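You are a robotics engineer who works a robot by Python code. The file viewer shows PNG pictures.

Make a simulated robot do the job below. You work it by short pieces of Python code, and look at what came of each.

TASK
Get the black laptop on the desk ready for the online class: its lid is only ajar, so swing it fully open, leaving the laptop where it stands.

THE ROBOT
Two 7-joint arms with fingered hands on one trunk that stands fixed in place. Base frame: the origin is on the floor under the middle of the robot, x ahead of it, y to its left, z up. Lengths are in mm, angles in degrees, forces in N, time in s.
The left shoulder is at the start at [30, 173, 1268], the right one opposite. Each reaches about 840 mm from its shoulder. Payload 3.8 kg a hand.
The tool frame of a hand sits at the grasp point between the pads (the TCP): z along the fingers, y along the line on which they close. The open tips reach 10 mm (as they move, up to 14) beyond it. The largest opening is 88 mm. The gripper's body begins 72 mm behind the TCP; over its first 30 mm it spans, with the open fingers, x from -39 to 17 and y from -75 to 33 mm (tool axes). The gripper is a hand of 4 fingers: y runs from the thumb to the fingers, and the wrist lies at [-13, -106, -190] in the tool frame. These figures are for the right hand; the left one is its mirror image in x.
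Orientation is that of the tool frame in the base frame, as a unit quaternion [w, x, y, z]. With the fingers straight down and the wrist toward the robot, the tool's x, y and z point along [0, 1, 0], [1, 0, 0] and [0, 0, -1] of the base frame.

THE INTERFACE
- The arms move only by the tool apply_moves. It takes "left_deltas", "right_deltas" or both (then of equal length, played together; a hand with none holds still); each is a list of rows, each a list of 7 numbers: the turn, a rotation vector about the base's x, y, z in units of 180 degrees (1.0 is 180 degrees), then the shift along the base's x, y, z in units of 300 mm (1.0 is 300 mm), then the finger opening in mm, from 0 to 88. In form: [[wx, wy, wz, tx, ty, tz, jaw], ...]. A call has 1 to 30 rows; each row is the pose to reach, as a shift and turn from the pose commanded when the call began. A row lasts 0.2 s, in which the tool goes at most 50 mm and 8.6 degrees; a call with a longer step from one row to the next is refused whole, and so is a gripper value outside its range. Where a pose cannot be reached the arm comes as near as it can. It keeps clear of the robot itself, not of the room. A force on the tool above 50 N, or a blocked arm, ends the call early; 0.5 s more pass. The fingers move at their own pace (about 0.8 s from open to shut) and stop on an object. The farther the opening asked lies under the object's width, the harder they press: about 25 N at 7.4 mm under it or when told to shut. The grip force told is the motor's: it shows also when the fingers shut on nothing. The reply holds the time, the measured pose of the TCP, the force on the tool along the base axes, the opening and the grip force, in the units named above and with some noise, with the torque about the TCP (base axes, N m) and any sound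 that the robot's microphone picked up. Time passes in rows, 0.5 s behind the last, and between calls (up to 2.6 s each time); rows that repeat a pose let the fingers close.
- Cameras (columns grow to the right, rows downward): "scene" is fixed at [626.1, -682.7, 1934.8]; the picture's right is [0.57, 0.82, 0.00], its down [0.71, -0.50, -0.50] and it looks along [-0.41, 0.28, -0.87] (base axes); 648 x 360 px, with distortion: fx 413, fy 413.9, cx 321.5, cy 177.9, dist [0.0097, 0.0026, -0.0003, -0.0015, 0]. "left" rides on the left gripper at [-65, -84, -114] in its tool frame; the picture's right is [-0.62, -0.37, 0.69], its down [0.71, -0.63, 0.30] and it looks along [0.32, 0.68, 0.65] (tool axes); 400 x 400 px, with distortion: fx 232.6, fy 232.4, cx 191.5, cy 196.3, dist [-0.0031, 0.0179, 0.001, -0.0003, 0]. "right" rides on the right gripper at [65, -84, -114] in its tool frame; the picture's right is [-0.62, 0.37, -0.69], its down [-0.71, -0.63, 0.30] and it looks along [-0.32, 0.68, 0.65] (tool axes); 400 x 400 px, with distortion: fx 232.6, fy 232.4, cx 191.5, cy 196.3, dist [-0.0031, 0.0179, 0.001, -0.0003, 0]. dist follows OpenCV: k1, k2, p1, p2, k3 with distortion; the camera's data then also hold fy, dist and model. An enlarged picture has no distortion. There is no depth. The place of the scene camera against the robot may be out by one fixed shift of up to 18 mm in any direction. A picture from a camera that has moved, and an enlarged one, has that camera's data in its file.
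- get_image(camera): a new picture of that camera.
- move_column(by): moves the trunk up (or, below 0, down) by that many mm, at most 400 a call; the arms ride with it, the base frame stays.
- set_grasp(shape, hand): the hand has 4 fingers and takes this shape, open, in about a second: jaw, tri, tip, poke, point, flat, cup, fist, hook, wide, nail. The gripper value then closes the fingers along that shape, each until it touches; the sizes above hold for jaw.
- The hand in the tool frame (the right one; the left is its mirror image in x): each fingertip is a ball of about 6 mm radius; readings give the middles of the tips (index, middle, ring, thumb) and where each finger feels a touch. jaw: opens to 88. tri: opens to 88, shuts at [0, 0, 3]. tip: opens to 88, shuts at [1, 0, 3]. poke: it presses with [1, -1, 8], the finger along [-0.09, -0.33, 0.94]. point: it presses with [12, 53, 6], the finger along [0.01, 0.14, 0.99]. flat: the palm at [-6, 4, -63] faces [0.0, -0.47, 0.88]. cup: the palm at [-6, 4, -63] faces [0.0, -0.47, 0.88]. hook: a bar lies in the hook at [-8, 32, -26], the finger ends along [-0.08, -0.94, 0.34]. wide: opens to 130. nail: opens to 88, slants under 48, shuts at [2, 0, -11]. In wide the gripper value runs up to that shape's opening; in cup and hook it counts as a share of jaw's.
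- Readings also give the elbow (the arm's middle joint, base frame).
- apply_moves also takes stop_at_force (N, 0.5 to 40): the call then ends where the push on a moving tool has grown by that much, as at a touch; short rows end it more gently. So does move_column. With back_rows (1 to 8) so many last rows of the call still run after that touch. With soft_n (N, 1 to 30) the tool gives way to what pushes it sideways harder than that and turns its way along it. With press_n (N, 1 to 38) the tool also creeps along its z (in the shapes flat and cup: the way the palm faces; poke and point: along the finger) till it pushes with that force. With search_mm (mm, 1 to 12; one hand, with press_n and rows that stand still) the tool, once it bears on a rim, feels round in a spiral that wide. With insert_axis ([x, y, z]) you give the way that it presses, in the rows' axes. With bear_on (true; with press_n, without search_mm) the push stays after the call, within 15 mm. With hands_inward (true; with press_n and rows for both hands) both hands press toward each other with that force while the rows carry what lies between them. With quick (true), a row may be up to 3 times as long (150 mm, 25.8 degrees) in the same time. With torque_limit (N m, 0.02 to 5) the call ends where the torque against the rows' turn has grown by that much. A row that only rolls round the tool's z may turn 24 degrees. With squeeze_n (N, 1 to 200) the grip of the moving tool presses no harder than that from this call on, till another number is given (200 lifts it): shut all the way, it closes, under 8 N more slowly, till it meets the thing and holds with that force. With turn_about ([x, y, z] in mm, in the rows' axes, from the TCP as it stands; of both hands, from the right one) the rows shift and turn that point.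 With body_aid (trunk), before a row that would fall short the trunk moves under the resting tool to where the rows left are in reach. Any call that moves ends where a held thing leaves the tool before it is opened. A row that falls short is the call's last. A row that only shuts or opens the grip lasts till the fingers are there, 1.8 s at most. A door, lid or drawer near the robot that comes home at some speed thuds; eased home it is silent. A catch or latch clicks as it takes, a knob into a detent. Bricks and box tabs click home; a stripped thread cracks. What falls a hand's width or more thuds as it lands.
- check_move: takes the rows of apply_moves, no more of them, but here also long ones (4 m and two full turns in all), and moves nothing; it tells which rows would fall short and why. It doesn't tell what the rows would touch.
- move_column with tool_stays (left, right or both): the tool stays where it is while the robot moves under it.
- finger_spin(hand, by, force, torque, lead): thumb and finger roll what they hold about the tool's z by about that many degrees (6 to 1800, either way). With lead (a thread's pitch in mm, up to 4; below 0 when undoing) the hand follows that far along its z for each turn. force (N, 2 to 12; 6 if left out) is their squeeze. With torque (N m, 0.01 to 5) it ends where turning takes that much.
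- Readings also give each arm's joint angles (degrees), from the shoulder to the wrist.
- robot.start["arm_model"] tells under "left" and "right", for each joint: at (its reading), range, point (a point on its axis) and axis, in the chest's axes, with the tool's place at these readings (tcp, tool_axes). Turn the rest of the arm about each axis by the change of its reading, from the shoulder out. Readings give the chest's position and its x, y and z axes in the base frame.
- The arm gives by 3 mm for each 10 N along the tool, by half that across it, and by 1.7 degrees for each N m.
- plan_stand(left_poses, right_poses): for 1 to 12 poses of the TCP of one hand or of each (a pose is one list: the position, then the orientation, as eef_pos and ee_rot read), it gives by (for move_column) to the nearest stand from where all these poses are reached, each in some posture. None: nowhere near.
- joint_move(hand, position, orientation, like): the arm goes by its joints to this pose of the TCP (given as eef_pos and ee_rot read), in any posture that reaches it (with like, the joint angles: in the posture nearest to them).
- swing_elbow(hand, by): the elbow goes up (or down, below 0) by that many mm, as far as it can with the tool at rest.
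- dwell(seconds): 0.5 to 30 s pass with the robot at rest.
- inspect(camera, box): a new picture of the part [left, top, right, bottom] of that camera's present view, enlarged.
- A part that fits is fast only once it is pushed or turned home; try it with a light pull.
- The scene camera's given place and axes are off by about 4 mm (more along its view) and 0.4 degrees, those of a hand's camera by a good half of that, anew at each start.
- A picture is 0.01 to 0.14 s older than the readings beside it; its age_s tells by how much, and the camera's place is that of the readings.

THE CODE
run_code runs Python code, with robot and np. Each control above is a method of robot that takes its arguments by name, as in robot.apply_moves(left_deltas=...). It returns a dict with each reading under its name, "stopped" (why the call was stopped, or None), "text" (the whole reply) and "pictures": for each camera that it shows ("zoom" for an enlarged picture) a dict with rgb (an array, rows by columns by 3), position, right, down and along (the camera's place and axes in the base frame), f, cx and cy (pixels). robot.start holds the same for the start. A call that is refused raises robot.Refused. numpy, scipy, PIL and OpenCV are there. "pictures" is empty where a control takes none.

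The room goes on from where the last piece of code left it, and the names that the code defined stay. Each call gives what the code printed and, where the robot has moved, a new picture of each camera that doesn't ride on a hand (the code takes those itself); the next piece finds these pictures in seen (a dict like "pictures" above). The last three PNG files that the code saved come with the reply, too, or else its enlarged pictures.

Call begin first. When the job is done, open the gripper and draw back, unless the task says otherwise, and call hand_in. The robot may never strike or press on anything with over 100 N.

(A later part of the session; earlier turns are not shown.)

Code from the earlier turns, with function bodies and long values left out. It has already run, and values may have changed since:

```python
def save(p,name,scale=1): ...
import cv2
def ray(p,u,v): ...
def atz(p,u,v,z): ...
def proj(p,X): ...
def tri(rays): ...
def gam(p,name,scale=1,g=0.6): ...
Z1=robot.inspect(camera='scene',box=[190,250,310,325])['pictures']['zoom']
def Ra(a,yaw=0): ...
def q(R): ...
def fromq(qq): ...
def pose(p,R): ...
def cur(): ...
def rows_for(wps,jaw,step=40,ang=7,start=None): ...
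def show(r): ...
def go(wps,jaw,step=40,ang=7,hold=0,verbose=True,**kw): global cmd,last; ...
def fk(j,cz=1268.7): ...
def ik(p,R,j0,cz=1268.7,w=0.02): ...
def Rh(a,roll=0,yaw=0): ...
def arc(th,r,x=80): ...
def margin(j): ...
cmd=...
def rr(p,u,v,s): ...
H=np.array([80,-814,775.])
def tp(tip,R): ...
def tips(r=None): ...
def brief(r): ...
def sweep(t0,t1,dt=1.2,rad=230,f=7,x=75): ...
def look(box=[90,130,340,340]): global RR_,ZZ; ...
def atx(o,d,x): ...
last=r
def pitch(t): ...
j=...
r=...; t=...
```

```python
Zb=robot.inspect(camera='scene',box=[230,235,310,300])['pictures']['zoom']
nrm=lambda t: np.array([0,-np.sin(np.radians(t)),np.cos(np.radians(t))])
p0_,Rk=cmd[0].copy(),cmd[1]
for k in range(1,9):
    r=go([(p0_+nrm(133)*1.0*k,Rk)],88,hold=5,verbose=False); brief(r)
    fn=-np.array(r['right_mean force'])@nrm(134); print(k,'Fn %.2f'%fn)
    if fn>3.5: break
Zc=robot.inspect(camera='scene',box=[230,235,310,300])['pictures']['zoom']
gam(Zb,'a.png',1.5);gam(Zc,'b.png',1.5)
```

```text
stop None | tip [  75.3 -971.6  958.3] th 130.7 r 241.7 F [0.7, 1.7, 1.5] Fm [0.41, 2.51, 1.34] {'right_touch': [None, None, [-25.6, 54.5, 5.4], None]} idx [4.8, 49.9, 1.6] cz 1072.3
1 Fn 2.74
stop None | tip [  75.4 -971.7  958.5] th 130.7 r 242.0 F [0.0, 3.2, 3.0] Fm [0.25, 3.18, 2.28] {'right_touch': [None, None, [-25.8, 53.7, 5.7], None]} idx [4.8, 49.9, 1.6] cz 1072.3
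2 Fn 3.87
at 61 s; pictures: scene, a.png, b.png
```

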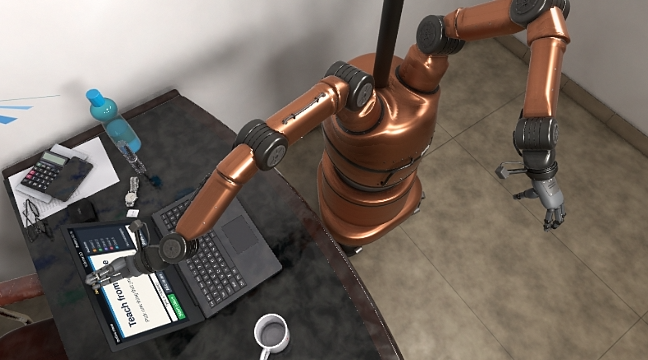

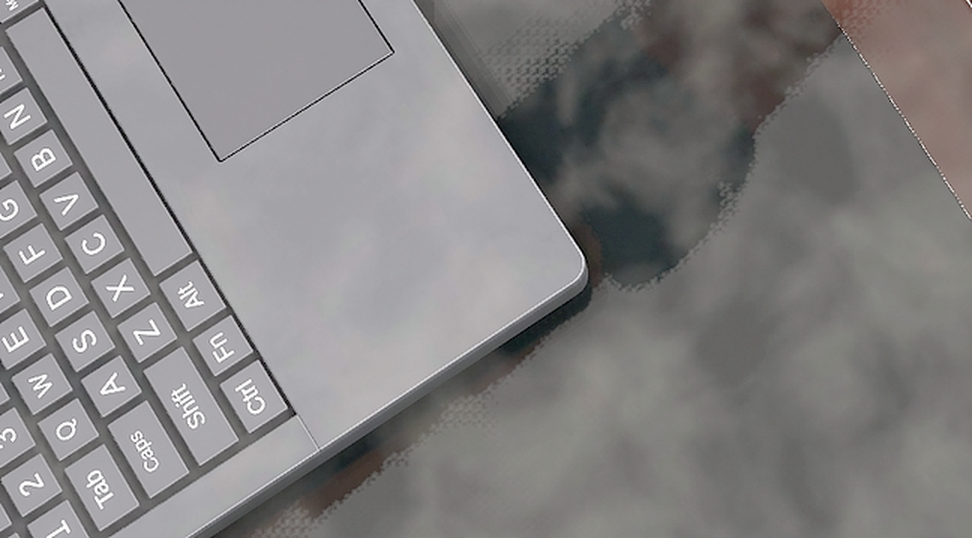

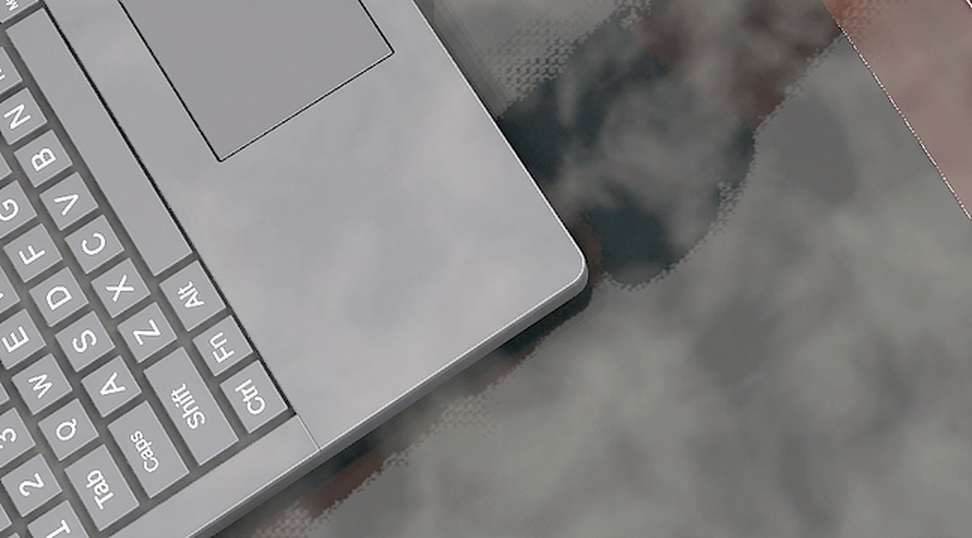

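```python
p0_=cmd[0].copy()
r=go([(p0_-nrm(133)*25,Rk)],88,step=5,hold=1,verbose=False); brief(r)
r=go([tp([80,-800,1090],Rh(0,150))],88,step=25,verbose=False); brief(r)
r=robot.move_column(by=196); last=r; cmd=list(cur()); show(r)
wps=[tp([90,-640,1150],Rh(15,150))]
print(robot.check_move(right_deltas=rows_for(wps,88,30))['text'])
```

```text
stop None | tip [  74.7 -955.6  972.9] th 125.6 r 243.3 F [1.4, -0.4, -1.2] Fm None {} idx [4.8, 49.9, 1.6] cz 1072.3
stop None | tip [  79.7 -798.9 1089.6] th 87.3 r 315.0 F [1.3, 0.5, 0.9] Fm None {} idx [4.8, 49.9, 1.6] cz 1072.3
stopped: None
  right_eef_pos [109.4, -798.1, 1323.9]
  right_ee_rot [0.186, 0.183, -0.681, 0.684]
  right_force [-0.4, -0.2, 0.8]
  right_moment [-0.01, 0.01, -0.04]
  right_finger_gap 86.7
  right_joint angles [64.3, 9.6, -4.6, 93.0, 94.6, -38.2, 66.1]
  right_elbow [65.0, -357.8, 1533.6]
  chest position [-0.1, 0.1, 1268.1]
every row is in reach
right fingertips at the last pose, as now bent (base frame): [[89.0, -640.0, 1151.0], [101.0, -639.0, 1144.0], [113.0, -634.0, 1137.0], [143.0, -660.0, 1233.0]]
at 68 s; pictures: scene
```

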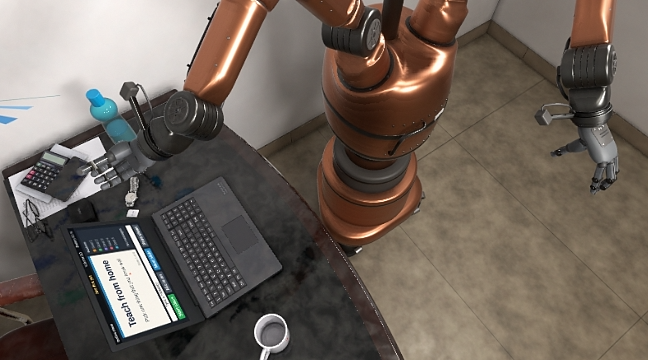

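```python
r=go([tp([90,-660,1220],Rh(10,150))],88,step=30,verbose=False); brief(r)
r=robot.dwell(seconds=3); last=r
Zf=robot.inspect(camera='scene',box=[190,250,310,325])['pictures']['zoom']
d=cv2.absdiff(Zf['rgb'],Z1['rgb']); 
gam(Zf,'a.png',2)
look([50,160,310,360])
print('base corner now',atz(Zf,953/2,168/2,776))
```

```text
stop None | tip [  89.4 -658.9 1221.4] th 70.8 r 472.6 F [-0.2, 0.5, -0.6] Fm None {} idx [4.8, 49.9, 1.6] cz 1268.3
base corner now [ 262.16 -566.39  776.  ]
at 72 s; pictures: scene, a.png, r.png, z1.png
```

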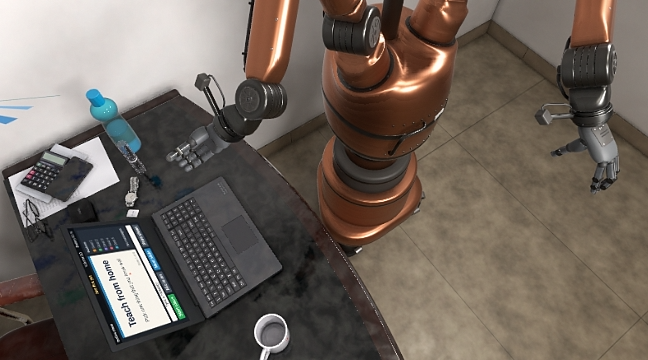

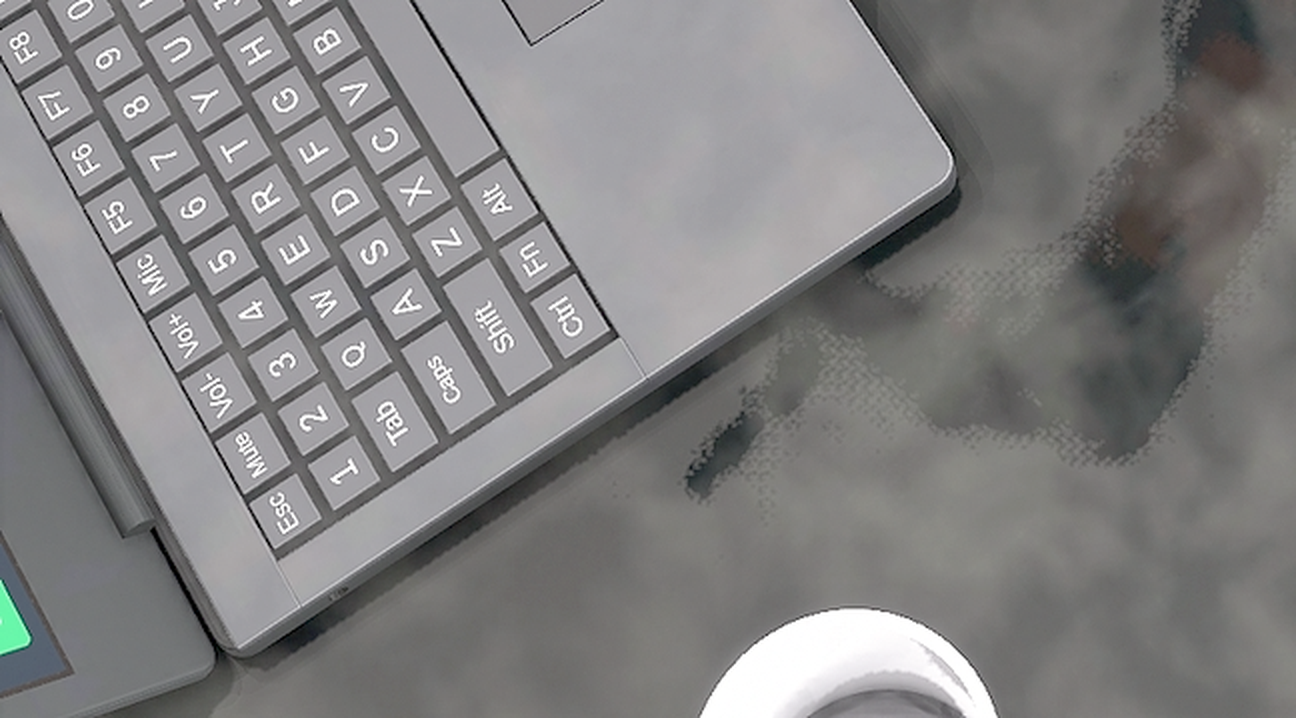

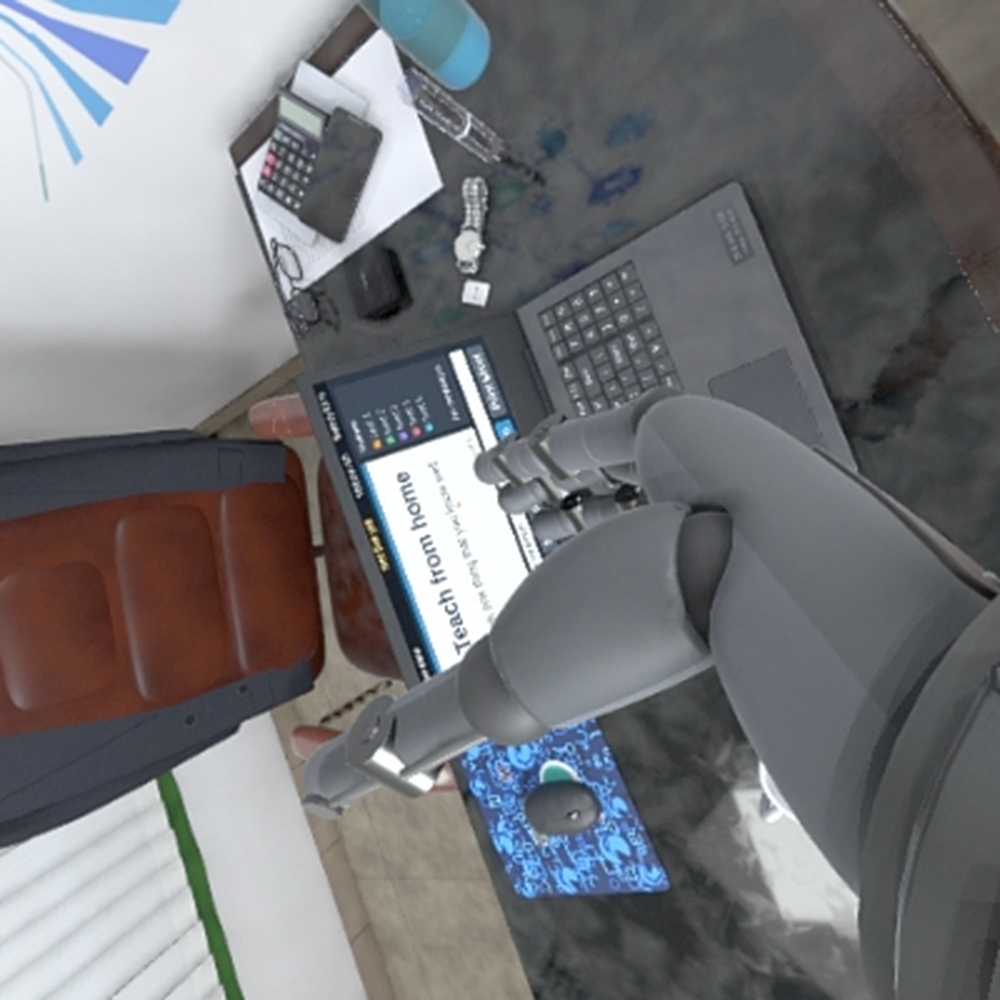

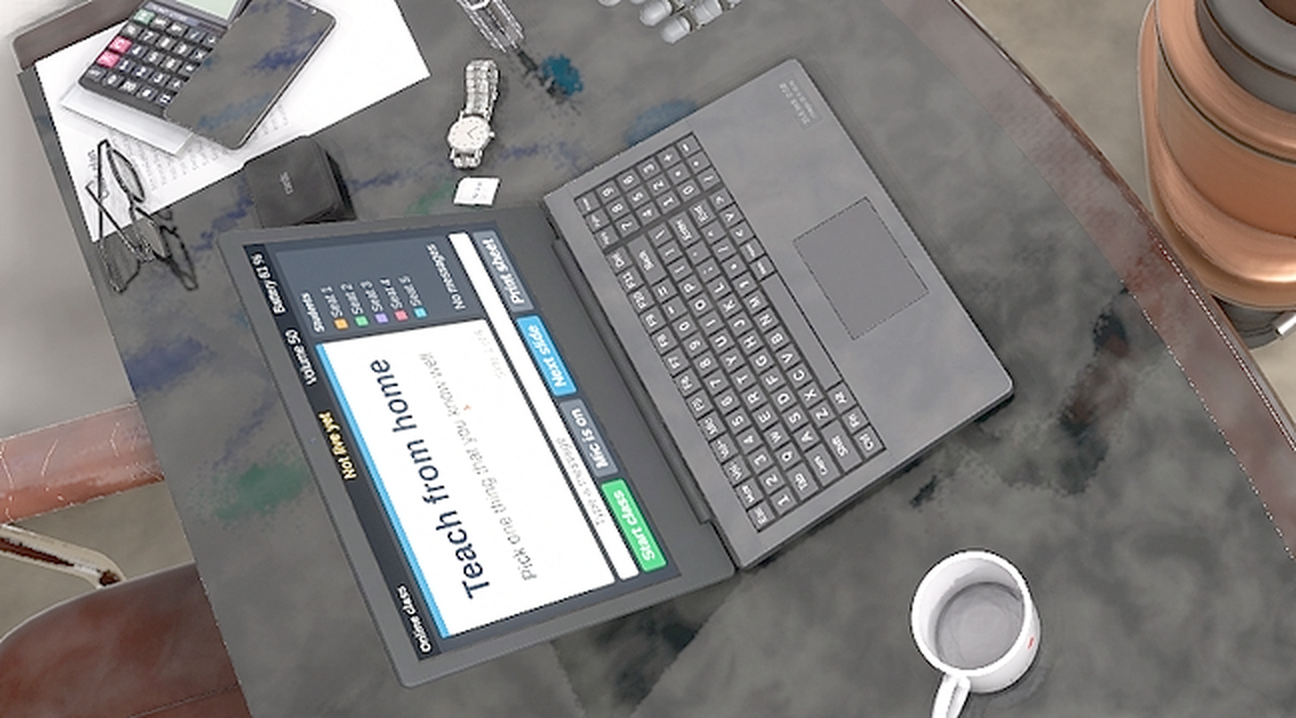

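```python
for nm,X in dict(A=tri([rr(ZZ,220,232,2),rr(RR_,301,377,2.5)])[0],B=atx(*rr(ZZ,404,687,2),262)).items():
    v=X-H; print(nm,X,np.degrees(np.arctan2(v[2],v[1])).round(1),np.hypot(v[1],v[2]).round(1))
```

```text
A [-110.17 -989.85  942.73] 136.4 243.0
B [ 262.   -991.66  948.8 ] 135.6 248.5
at 72 s; pictures: none, as the robot has not moved
```

Request:
hand_in()

```text
Handed in.
```

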